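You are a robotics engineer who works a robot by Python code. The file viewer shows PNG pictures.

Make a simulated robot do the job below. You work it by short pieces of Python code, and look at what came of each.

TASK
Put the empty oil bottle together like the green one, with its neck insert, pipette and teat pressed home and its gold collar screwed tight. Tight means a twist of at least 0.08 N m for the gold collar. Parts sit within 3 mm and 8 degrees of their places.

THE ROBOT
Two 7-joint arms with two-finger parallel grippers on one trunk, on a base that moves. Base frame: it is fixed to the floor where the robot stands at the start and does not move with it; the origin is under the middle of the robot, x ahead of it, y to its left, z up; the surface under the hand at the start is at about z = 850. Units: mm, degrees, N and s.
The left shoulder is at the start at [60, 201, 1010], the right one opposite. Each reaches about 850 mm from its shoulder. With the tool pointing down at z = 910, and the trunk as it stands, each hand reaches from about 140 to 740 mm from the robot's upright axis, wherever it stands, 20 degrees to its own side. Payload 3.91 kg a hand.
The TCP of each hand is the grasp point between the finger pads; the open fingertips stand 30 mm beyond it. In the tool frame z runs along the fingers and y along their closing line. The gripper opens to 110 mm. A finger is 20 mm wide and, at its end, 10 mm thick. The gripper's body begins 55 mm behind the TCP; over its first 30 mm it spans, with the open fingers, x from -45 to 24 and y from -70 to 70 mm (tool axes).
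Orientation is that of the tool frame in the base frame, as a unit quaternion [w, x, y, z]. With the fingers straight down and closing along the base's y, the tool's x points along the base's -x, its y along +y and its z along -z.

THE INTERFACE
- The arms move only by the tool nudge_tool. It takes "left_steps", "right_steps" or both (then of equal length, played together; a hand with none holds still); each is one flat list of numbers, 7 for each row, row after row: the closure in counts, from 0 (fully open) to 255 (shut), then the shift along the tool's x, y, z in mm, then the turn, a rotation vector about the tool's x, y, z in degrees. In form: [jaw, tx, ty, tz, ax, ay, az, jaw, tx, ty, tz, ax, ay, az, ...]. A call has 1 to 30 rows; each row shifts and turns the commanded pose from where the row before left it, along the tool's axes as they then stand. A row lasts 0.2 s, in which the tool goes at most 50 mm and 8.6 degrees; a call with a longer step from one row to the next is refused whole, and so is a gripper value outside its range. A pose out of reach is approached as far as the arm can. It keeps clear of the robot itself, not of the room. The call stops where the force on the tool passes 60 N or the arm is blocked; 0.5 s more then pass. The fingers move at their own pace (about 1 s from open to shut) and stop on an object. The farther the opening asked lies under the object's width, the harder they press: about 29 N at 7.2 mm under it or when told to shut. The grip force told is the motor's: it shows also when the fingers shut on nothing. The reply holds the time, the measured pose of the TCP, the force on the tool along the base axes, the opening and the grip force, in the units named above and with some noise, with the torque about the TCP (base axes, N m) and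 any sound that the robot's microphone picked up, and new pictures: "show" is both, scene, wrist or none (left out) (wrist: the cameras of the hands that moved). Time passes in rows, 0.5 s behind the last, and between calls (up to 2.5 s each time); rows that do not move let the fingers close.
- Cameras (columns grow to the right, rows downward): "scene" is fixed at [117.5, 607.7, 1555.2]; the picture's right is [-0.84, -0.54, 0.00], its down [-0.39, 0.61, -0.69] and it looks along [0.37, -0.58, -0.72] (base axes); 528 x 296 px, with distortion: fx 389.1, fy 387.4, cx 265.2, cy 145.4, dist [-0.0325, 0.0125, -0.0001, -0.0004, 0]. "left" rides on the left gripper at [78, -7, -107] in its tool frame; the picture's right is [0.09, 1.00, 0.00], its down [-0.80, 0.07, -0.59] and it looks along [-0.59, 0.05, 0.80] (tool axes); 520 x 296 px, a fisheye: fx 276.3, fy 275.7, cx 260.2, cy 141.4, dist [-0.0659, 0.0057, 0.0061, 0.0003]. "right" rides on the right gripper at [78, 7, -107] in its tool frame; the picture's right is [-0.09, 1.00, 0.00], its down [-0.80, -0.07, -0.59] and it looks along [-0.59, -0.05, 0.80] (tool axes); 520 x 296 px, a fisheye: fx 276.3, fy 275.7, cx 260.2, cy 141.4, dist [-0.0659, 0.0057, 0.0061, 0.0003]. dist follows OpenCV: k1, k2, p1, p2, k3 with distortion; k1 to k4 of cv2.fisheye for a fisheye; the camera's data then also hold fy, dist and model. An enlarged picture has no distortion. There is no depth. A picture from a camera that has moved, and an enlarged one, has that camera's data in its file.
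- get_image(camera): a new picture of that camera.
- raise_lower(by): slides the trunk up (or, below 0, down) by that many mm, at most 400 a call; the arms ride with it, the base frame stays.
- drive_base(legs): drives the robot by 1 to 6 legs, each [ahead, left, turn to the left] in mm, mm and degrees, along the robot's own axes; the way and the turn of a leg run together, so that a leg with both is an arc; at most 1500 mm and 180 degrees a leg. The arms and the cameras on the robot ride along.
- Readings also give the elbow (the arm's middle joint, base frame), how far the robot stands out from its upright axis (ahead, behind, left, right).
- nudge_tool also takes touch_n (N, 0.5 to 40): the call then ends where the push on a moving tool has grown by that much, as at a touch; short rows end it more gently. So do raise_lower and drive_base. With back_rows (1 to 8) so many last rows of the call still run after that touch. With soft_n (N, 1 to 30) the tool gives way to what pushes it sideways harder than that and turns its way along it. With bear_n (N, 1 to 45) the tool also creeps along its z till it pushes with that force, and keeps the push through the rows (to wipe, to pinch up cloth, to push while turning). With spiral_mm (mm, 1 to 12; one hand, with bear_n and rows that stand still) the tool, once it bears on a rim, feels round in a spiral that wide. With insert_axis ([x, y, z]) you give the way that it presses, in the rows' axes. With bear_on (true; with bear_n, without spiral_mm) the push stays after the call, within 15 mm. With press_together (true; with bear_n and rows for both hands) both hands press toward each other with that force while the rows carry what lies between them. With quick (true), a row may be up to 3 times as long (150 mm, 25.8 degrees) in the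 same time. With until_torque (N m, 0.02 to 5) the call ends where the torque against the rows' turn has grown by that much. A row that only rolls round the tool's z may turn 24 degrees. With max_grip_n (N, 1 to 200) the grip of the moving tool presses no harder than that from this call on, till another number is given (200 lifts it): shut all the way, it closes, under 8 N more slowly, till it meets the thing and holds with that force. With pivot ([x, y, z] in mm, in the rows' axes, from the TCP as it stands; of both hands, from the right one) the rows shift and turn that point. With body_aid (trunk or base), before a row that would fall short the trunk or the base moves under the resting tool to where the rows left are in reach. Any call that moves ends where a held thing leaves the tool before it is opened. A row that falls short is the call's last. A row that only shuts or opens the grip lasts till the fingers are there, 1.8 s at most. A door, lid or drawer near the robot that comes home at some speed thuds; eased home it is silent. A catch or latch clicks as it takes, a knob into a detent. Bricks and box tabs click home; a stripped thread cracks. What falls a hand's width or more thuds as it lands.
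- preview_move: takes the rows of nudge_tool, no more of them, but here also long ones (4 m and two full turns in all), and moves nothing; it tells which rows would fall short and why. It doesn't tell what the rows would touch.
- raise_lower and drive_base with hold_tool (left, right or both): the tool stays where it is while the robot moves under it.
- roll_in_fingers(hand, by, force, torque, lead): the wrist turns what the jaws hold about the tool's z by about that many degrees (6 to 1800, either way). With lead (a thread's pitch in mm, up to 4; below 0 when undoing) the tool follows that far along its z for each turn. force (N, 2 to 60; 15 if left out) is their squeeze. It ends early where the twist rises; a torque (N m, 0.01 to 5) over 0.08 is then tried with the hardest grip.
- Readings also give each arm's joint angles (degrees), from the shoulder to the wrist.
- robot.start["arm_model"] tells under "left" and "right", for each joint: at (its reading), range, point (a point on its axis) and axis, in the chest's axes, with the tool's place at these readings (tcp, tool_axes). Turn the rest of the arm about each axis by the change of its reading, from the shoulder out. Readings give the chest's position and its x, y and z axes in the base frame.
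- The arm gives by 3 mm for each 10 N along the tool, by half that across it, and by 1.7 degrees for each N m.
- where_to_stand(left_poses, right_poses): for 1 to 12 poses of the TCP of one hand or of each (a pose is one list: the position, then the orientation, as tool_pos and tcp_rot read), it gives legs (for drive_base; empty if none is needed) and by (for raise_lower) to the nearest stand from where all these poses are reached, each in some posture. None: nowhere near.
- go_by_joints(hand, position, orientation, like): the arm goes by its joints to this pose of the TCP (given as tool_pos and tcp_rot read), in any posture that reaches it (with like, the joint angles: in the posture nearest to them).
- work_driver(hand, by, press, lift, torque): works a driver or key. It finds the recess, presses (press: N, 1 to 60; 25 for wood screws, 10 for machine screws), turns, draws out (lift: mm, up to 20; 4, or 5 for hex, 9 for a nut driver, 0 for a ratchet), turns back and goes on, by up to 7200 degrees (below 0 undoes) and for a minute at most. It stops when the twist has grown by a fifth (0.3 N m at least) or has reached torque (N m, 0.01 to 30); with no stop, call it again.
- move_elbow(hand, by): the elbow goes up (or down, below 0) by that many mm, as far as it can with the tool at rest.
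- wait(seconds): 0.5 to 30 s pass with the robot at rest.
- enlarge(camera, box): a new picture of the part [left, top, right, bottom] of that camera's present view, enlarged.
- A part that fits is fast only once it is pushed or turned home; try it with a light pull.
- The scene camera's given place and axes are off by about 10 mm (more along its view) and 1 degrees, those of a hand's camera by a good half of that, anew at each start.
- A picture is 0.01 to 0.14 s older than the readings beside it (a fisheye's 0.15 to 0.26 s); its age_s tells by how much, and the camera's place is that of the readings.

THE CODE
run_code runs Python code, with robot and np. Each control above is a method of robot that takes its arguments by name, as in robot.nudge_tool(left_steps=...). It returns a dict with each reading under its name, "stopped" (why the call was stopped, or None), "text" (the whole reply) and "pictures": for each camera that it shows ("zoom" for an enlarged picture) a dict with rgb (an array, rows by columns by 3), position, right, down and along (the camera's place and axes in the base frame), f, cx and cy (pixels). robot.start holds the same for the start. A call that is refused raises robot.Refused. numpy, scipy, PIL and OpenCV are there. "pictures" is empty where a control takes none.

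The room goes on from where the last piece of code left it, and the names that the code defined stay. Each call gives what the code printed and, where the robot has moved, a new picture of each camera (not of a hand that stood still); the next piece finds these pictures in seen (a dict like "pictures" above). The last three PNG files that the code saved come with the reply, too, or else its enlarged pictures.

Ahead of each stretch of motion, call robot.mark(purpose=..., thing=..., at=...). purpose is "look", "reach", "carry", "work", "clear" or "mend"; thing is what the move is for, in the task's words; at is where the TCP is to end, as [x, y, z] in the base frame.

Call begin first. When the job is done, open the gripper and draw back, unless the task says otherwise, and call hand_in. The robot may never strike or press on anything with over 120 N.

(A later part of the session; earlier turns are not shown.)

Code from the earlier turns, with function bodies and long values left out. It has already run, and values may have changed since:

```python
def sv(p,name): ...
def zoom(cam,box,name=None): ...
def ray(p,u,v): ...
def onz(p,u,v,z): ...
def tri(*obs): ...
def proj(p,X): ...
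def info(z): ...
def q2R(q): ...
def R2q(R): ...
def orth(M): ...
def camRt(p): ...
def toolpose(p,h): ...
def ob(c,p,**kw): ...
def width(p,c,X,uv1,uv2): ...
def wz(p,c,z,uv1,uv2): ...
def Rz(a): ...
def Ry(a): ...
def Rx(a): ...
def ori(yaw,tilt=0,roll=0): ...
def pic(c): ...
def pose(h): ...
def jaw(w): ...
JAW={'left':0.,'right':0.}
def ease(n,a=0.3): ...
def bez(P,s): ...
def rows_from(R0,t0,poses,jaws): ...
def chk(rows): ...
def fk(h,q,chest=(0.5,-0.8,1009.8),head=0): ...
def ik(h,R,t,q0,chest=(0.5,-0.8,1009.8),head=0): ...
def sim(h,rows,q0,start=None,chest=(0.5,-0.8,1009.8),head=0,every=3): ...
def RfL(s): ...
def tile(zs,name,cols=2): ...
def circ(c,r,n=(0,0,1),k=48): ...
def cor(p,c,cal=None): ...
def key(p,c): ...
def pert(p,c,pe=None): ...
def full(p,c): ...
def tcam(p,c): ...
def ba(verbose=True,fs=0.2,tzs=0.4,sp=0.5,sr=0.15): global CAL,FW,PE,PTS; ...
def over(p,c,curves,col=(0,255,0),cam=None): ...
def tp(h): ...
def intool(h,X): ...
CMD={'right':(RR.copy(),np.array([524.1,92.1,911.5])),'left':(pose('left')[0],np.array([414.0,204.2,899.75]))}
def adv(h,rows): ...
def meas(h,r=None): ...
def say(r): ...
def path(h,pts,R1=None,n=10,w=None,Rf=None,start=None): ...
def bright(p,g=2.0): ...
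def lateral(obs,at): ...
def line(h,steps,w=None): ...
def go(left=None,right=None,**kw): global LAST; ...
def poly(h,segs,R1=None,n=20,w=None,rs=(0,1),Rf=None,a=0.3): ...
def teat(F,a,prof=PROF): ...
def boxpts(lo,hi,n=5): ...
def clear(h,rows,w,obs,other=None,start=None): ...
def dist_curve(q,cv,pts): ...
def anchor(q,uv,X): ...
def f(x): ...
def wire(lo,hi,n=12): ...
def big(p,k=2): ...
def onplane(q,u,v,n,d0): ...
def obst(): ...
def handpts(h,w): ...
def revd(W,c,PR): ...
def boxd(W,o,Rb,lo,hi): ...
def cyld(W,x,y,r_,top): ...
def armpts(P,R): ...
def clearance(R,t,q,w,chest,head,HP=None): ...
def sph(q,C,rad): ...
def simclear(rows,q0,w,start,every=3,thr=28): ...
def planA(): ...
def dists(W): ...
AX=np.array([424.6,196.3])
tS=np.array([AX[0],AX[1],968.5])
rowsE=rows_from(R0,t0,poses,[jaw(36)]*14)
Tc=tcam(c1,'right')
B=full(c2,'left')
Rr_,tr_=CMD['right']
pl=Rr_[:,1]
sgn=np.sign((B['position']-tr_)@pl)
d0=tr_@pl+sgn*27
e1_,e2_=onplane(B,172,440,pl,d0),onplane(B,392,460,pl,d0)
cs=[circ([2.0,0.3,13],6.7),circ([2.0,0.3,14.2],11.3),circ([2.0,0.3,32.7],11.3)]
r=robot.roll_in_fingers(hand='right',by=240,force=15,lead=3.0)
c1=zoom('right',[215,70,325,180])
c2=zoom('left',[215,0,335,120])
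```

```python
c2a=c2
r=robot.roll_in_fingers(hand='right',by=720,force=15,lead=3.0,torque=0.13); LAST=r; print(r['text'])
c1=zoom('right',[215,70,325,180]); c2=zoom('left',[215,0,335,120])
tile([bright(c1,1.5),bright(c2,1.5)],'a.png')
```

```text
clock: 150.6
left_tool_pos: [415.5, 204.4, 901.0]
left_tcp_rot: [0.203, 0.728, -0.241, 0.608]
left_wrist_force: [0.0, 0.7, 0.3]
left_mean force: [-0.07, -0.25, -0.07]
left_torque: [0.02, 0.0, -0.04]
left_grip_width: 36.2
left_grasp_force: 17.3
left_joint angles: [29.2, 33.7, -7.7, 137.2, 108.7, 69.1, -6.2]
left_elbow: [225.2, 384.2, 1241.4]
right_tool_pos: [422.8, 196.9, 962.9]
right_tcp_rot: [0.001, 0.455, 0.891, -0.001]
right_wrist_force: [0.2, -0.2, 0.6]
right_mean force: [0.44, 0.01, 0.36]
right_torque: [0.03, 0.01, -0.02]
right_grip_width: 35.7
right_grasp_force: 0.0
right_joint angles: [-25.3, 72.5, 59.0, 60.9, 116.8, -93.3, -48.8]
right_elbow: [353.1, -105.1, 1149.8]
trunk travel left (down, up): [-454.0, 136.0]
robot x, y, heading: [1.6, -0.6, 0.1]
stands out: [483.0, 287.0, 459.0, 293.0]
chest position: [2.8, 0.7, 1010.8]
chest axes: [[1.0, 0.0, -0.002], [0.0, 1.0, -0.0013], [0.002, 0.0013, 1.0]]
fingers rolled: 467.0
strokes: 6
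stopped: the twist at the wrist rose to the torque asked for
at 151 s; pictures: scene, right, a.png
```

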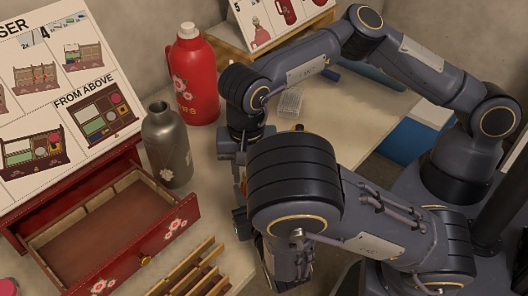

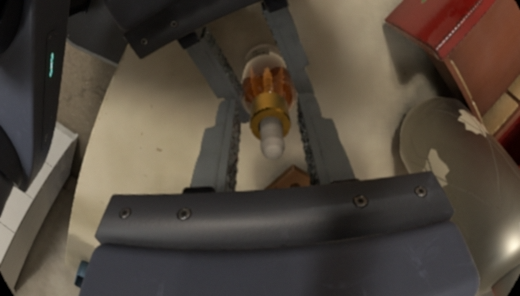

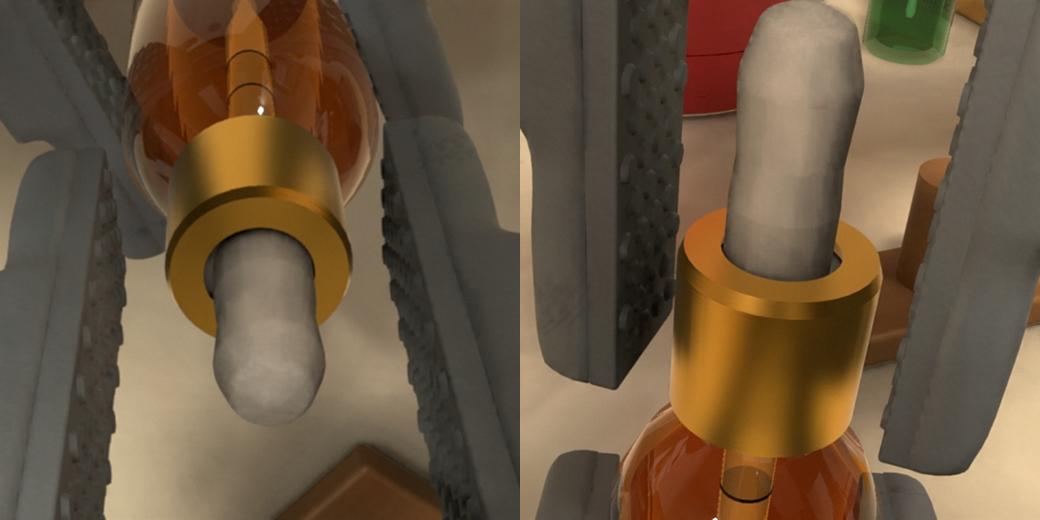

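```python
A=full(c1,'right');B=full(c2,'left')
def onaxis(q,u,v,xy):
    o,d=ray(q,u,v); return o+d*np.linalg.norm(np.array(xy)-o[:2])/np.linalg.norm(d[:2])
print('collar top',onaxis(B,260,252,AX),'teat top',onaxis(B,285,12,AX))
CMD['right']=meas('right'); JAW['right']=jaw(36)
RLc,tL=CMD['left']; tR=CMD['right'][1]
lrows=[jaw(62),0,0,0,0,0,0]+poly('left',[[tL-RLc[:,2]*30],[tL-RLc[:,2]*70,tL-RLc[:,2]*85+[0,15,75]]],n=13,w=62)
rrows=[jaw(50),0,0,0,0,0,0]+poly('right',[[tR+[0,0,50]],[tR+[0,0,110],tR+[-5,-90,140]]],n=13,w=50)
print(chk(lrows),chk(rrows)); print(robot.preview_move(left_steps=lrows,right_steps=rrows)['text'])
q=sim('left',lrows,LAST['left_joint angles'],start=CMD['left'],every=4)
```

```text
collar top [424.42 196.1  948.52] teat top [424.91 196.65 972.42]
(14, np.float64(13.9), np.float64(0.0)) (14, np.float64(18.3), np.float64(0.0))
every row is in reach
0 [414. 204. 900.] [ 29.  34.  -8. 137. 108.  69.  -6.] 0.0 elb [ 224.  384. 1241.] wr [252. 325. 936.]
4 [386. 225. 907.] [ 34.  31. -11. 139. 100.  72.  -4.] 0.0 elb [ 202.  390. 1251.] wr [224. 346. 943.]
8 [358. 253. 944.] [ 37.  19. -16. 140.  89.  73.   6.] 0.0 elb [ 146.  372. 1288.] wr [196. 373. 980.]
12 [347. 268. 987.] [ 37.   7. -17. 139.  81.  72.  19.] 0.0 elb [  92.  339. 1317.] wr [ 186.  389. 1023.]
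13 [347. 269. 990.] [ 37.   6. -17. 139.  81.  72.  20.] 0.0 elb [  89.  337. 1318.] wr [ 185.  390. 1026.]
at 151 s; pictures: scene
```

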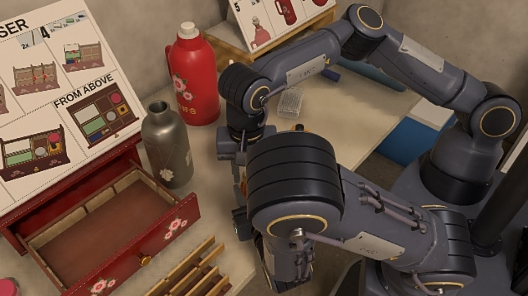

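```python
robot.mark(purpose='clear',thing='oil bottle',at=[float(x) for x in tR+[-5,-90,140]])
r=go(lrows+[jaw(62),0,0,0,0,0,0],rrows+[jaw(50),0,0,0,0,0,0])
u,v=proj(full(pic('left'),'left'),[424.5,196,930])[0]; print(u,v)
f1_=zoom('left',[max(0,u-70),max(0,v-90),min(520,u+70),min(296,v+50)],'a.png')
f2_=zoom('scene',[120,15,340,225]); tile([big(f2_)],'b.png',1)
f3_=zoom('scene',[215,150,285,215]); f4_=zoom('scene',[205,50,260,105]); tile([f3_,f4_],'c.png')
```

```text
clock: 154.2
left_tool_pos: [347.7, 269.2, 992.0]
left_tcp_rot: [0.203, 0.73, -0.24, 0.607]
left_wrist_force: [-0.3, -0.2, -0.9]
left_torque: [0.04, -0.04, 0.03]
left_grip_width: 62.2
left_grasp_force: 0.0
left_joint angles: [37.3, 5.6, -17.3, 139.6, 80.9, 71.8, 20.3]
right_tool_pos: [419.1, 107.2, 1103.1]
right_tcp_rot: [0.0, 0.454, 0.891, -0.002]
right_wrist_force: [-0.1, -0.9, 1.2]
right_torque: [0.0, -0.01, -0.01]
right_grip_width: 50.3
right_grasp_force: 0.0
right_joint angles: [-20.5, 54.7, 61.9, 61.6, 127.2, -105.6, -55.2]
robot x, y, heading: [1.6, -0.6, 0.1]
left cmd [346.98 269.28 989.79] meas-cmd [-0.   -0.22  1.39] [-0.06  0.21  0.1 ]
right cmd [ 417.88  107.25 1102.35] meas-cmd [ 1.57 -0.33  0.47] [-0.04  0.07  0.07]
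272.9870316988185 107.59679922547281
at 154 s; pictures: scene, right, left, a.png, b.png, c.png
```

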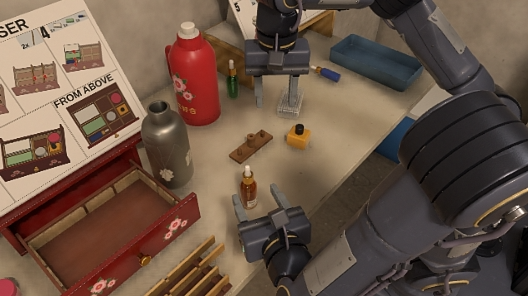

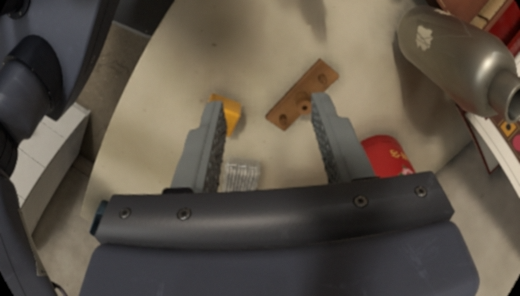

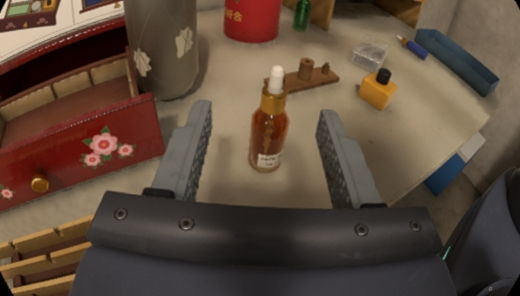

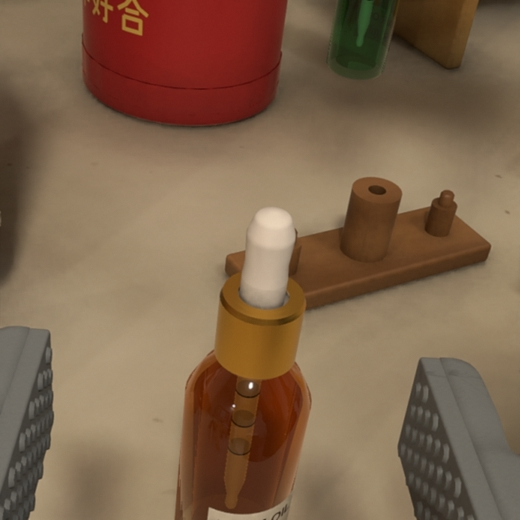

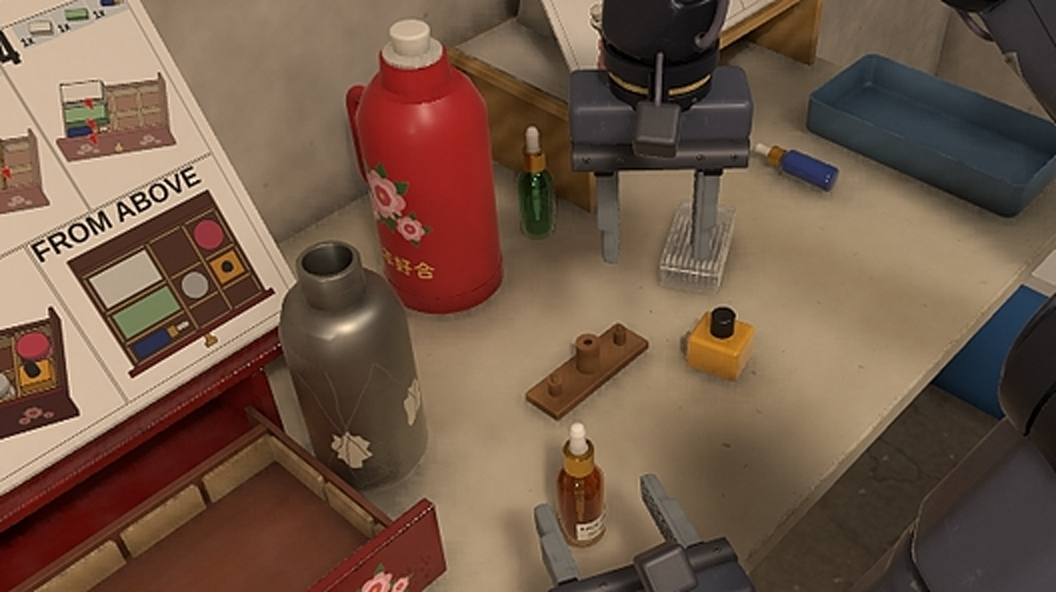

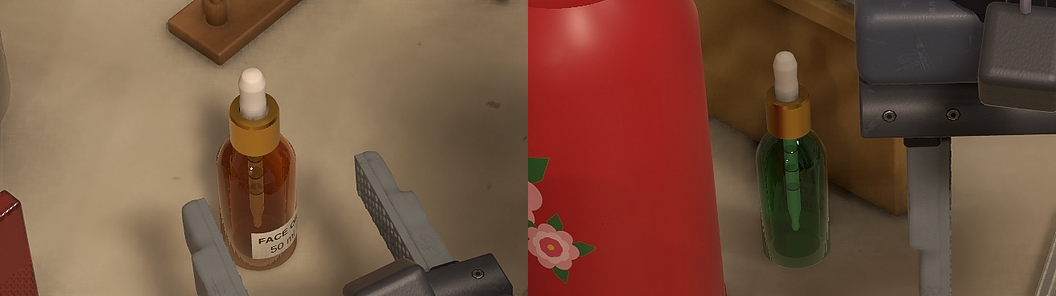

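Request:
hand_in()

```text
Handed in.
```

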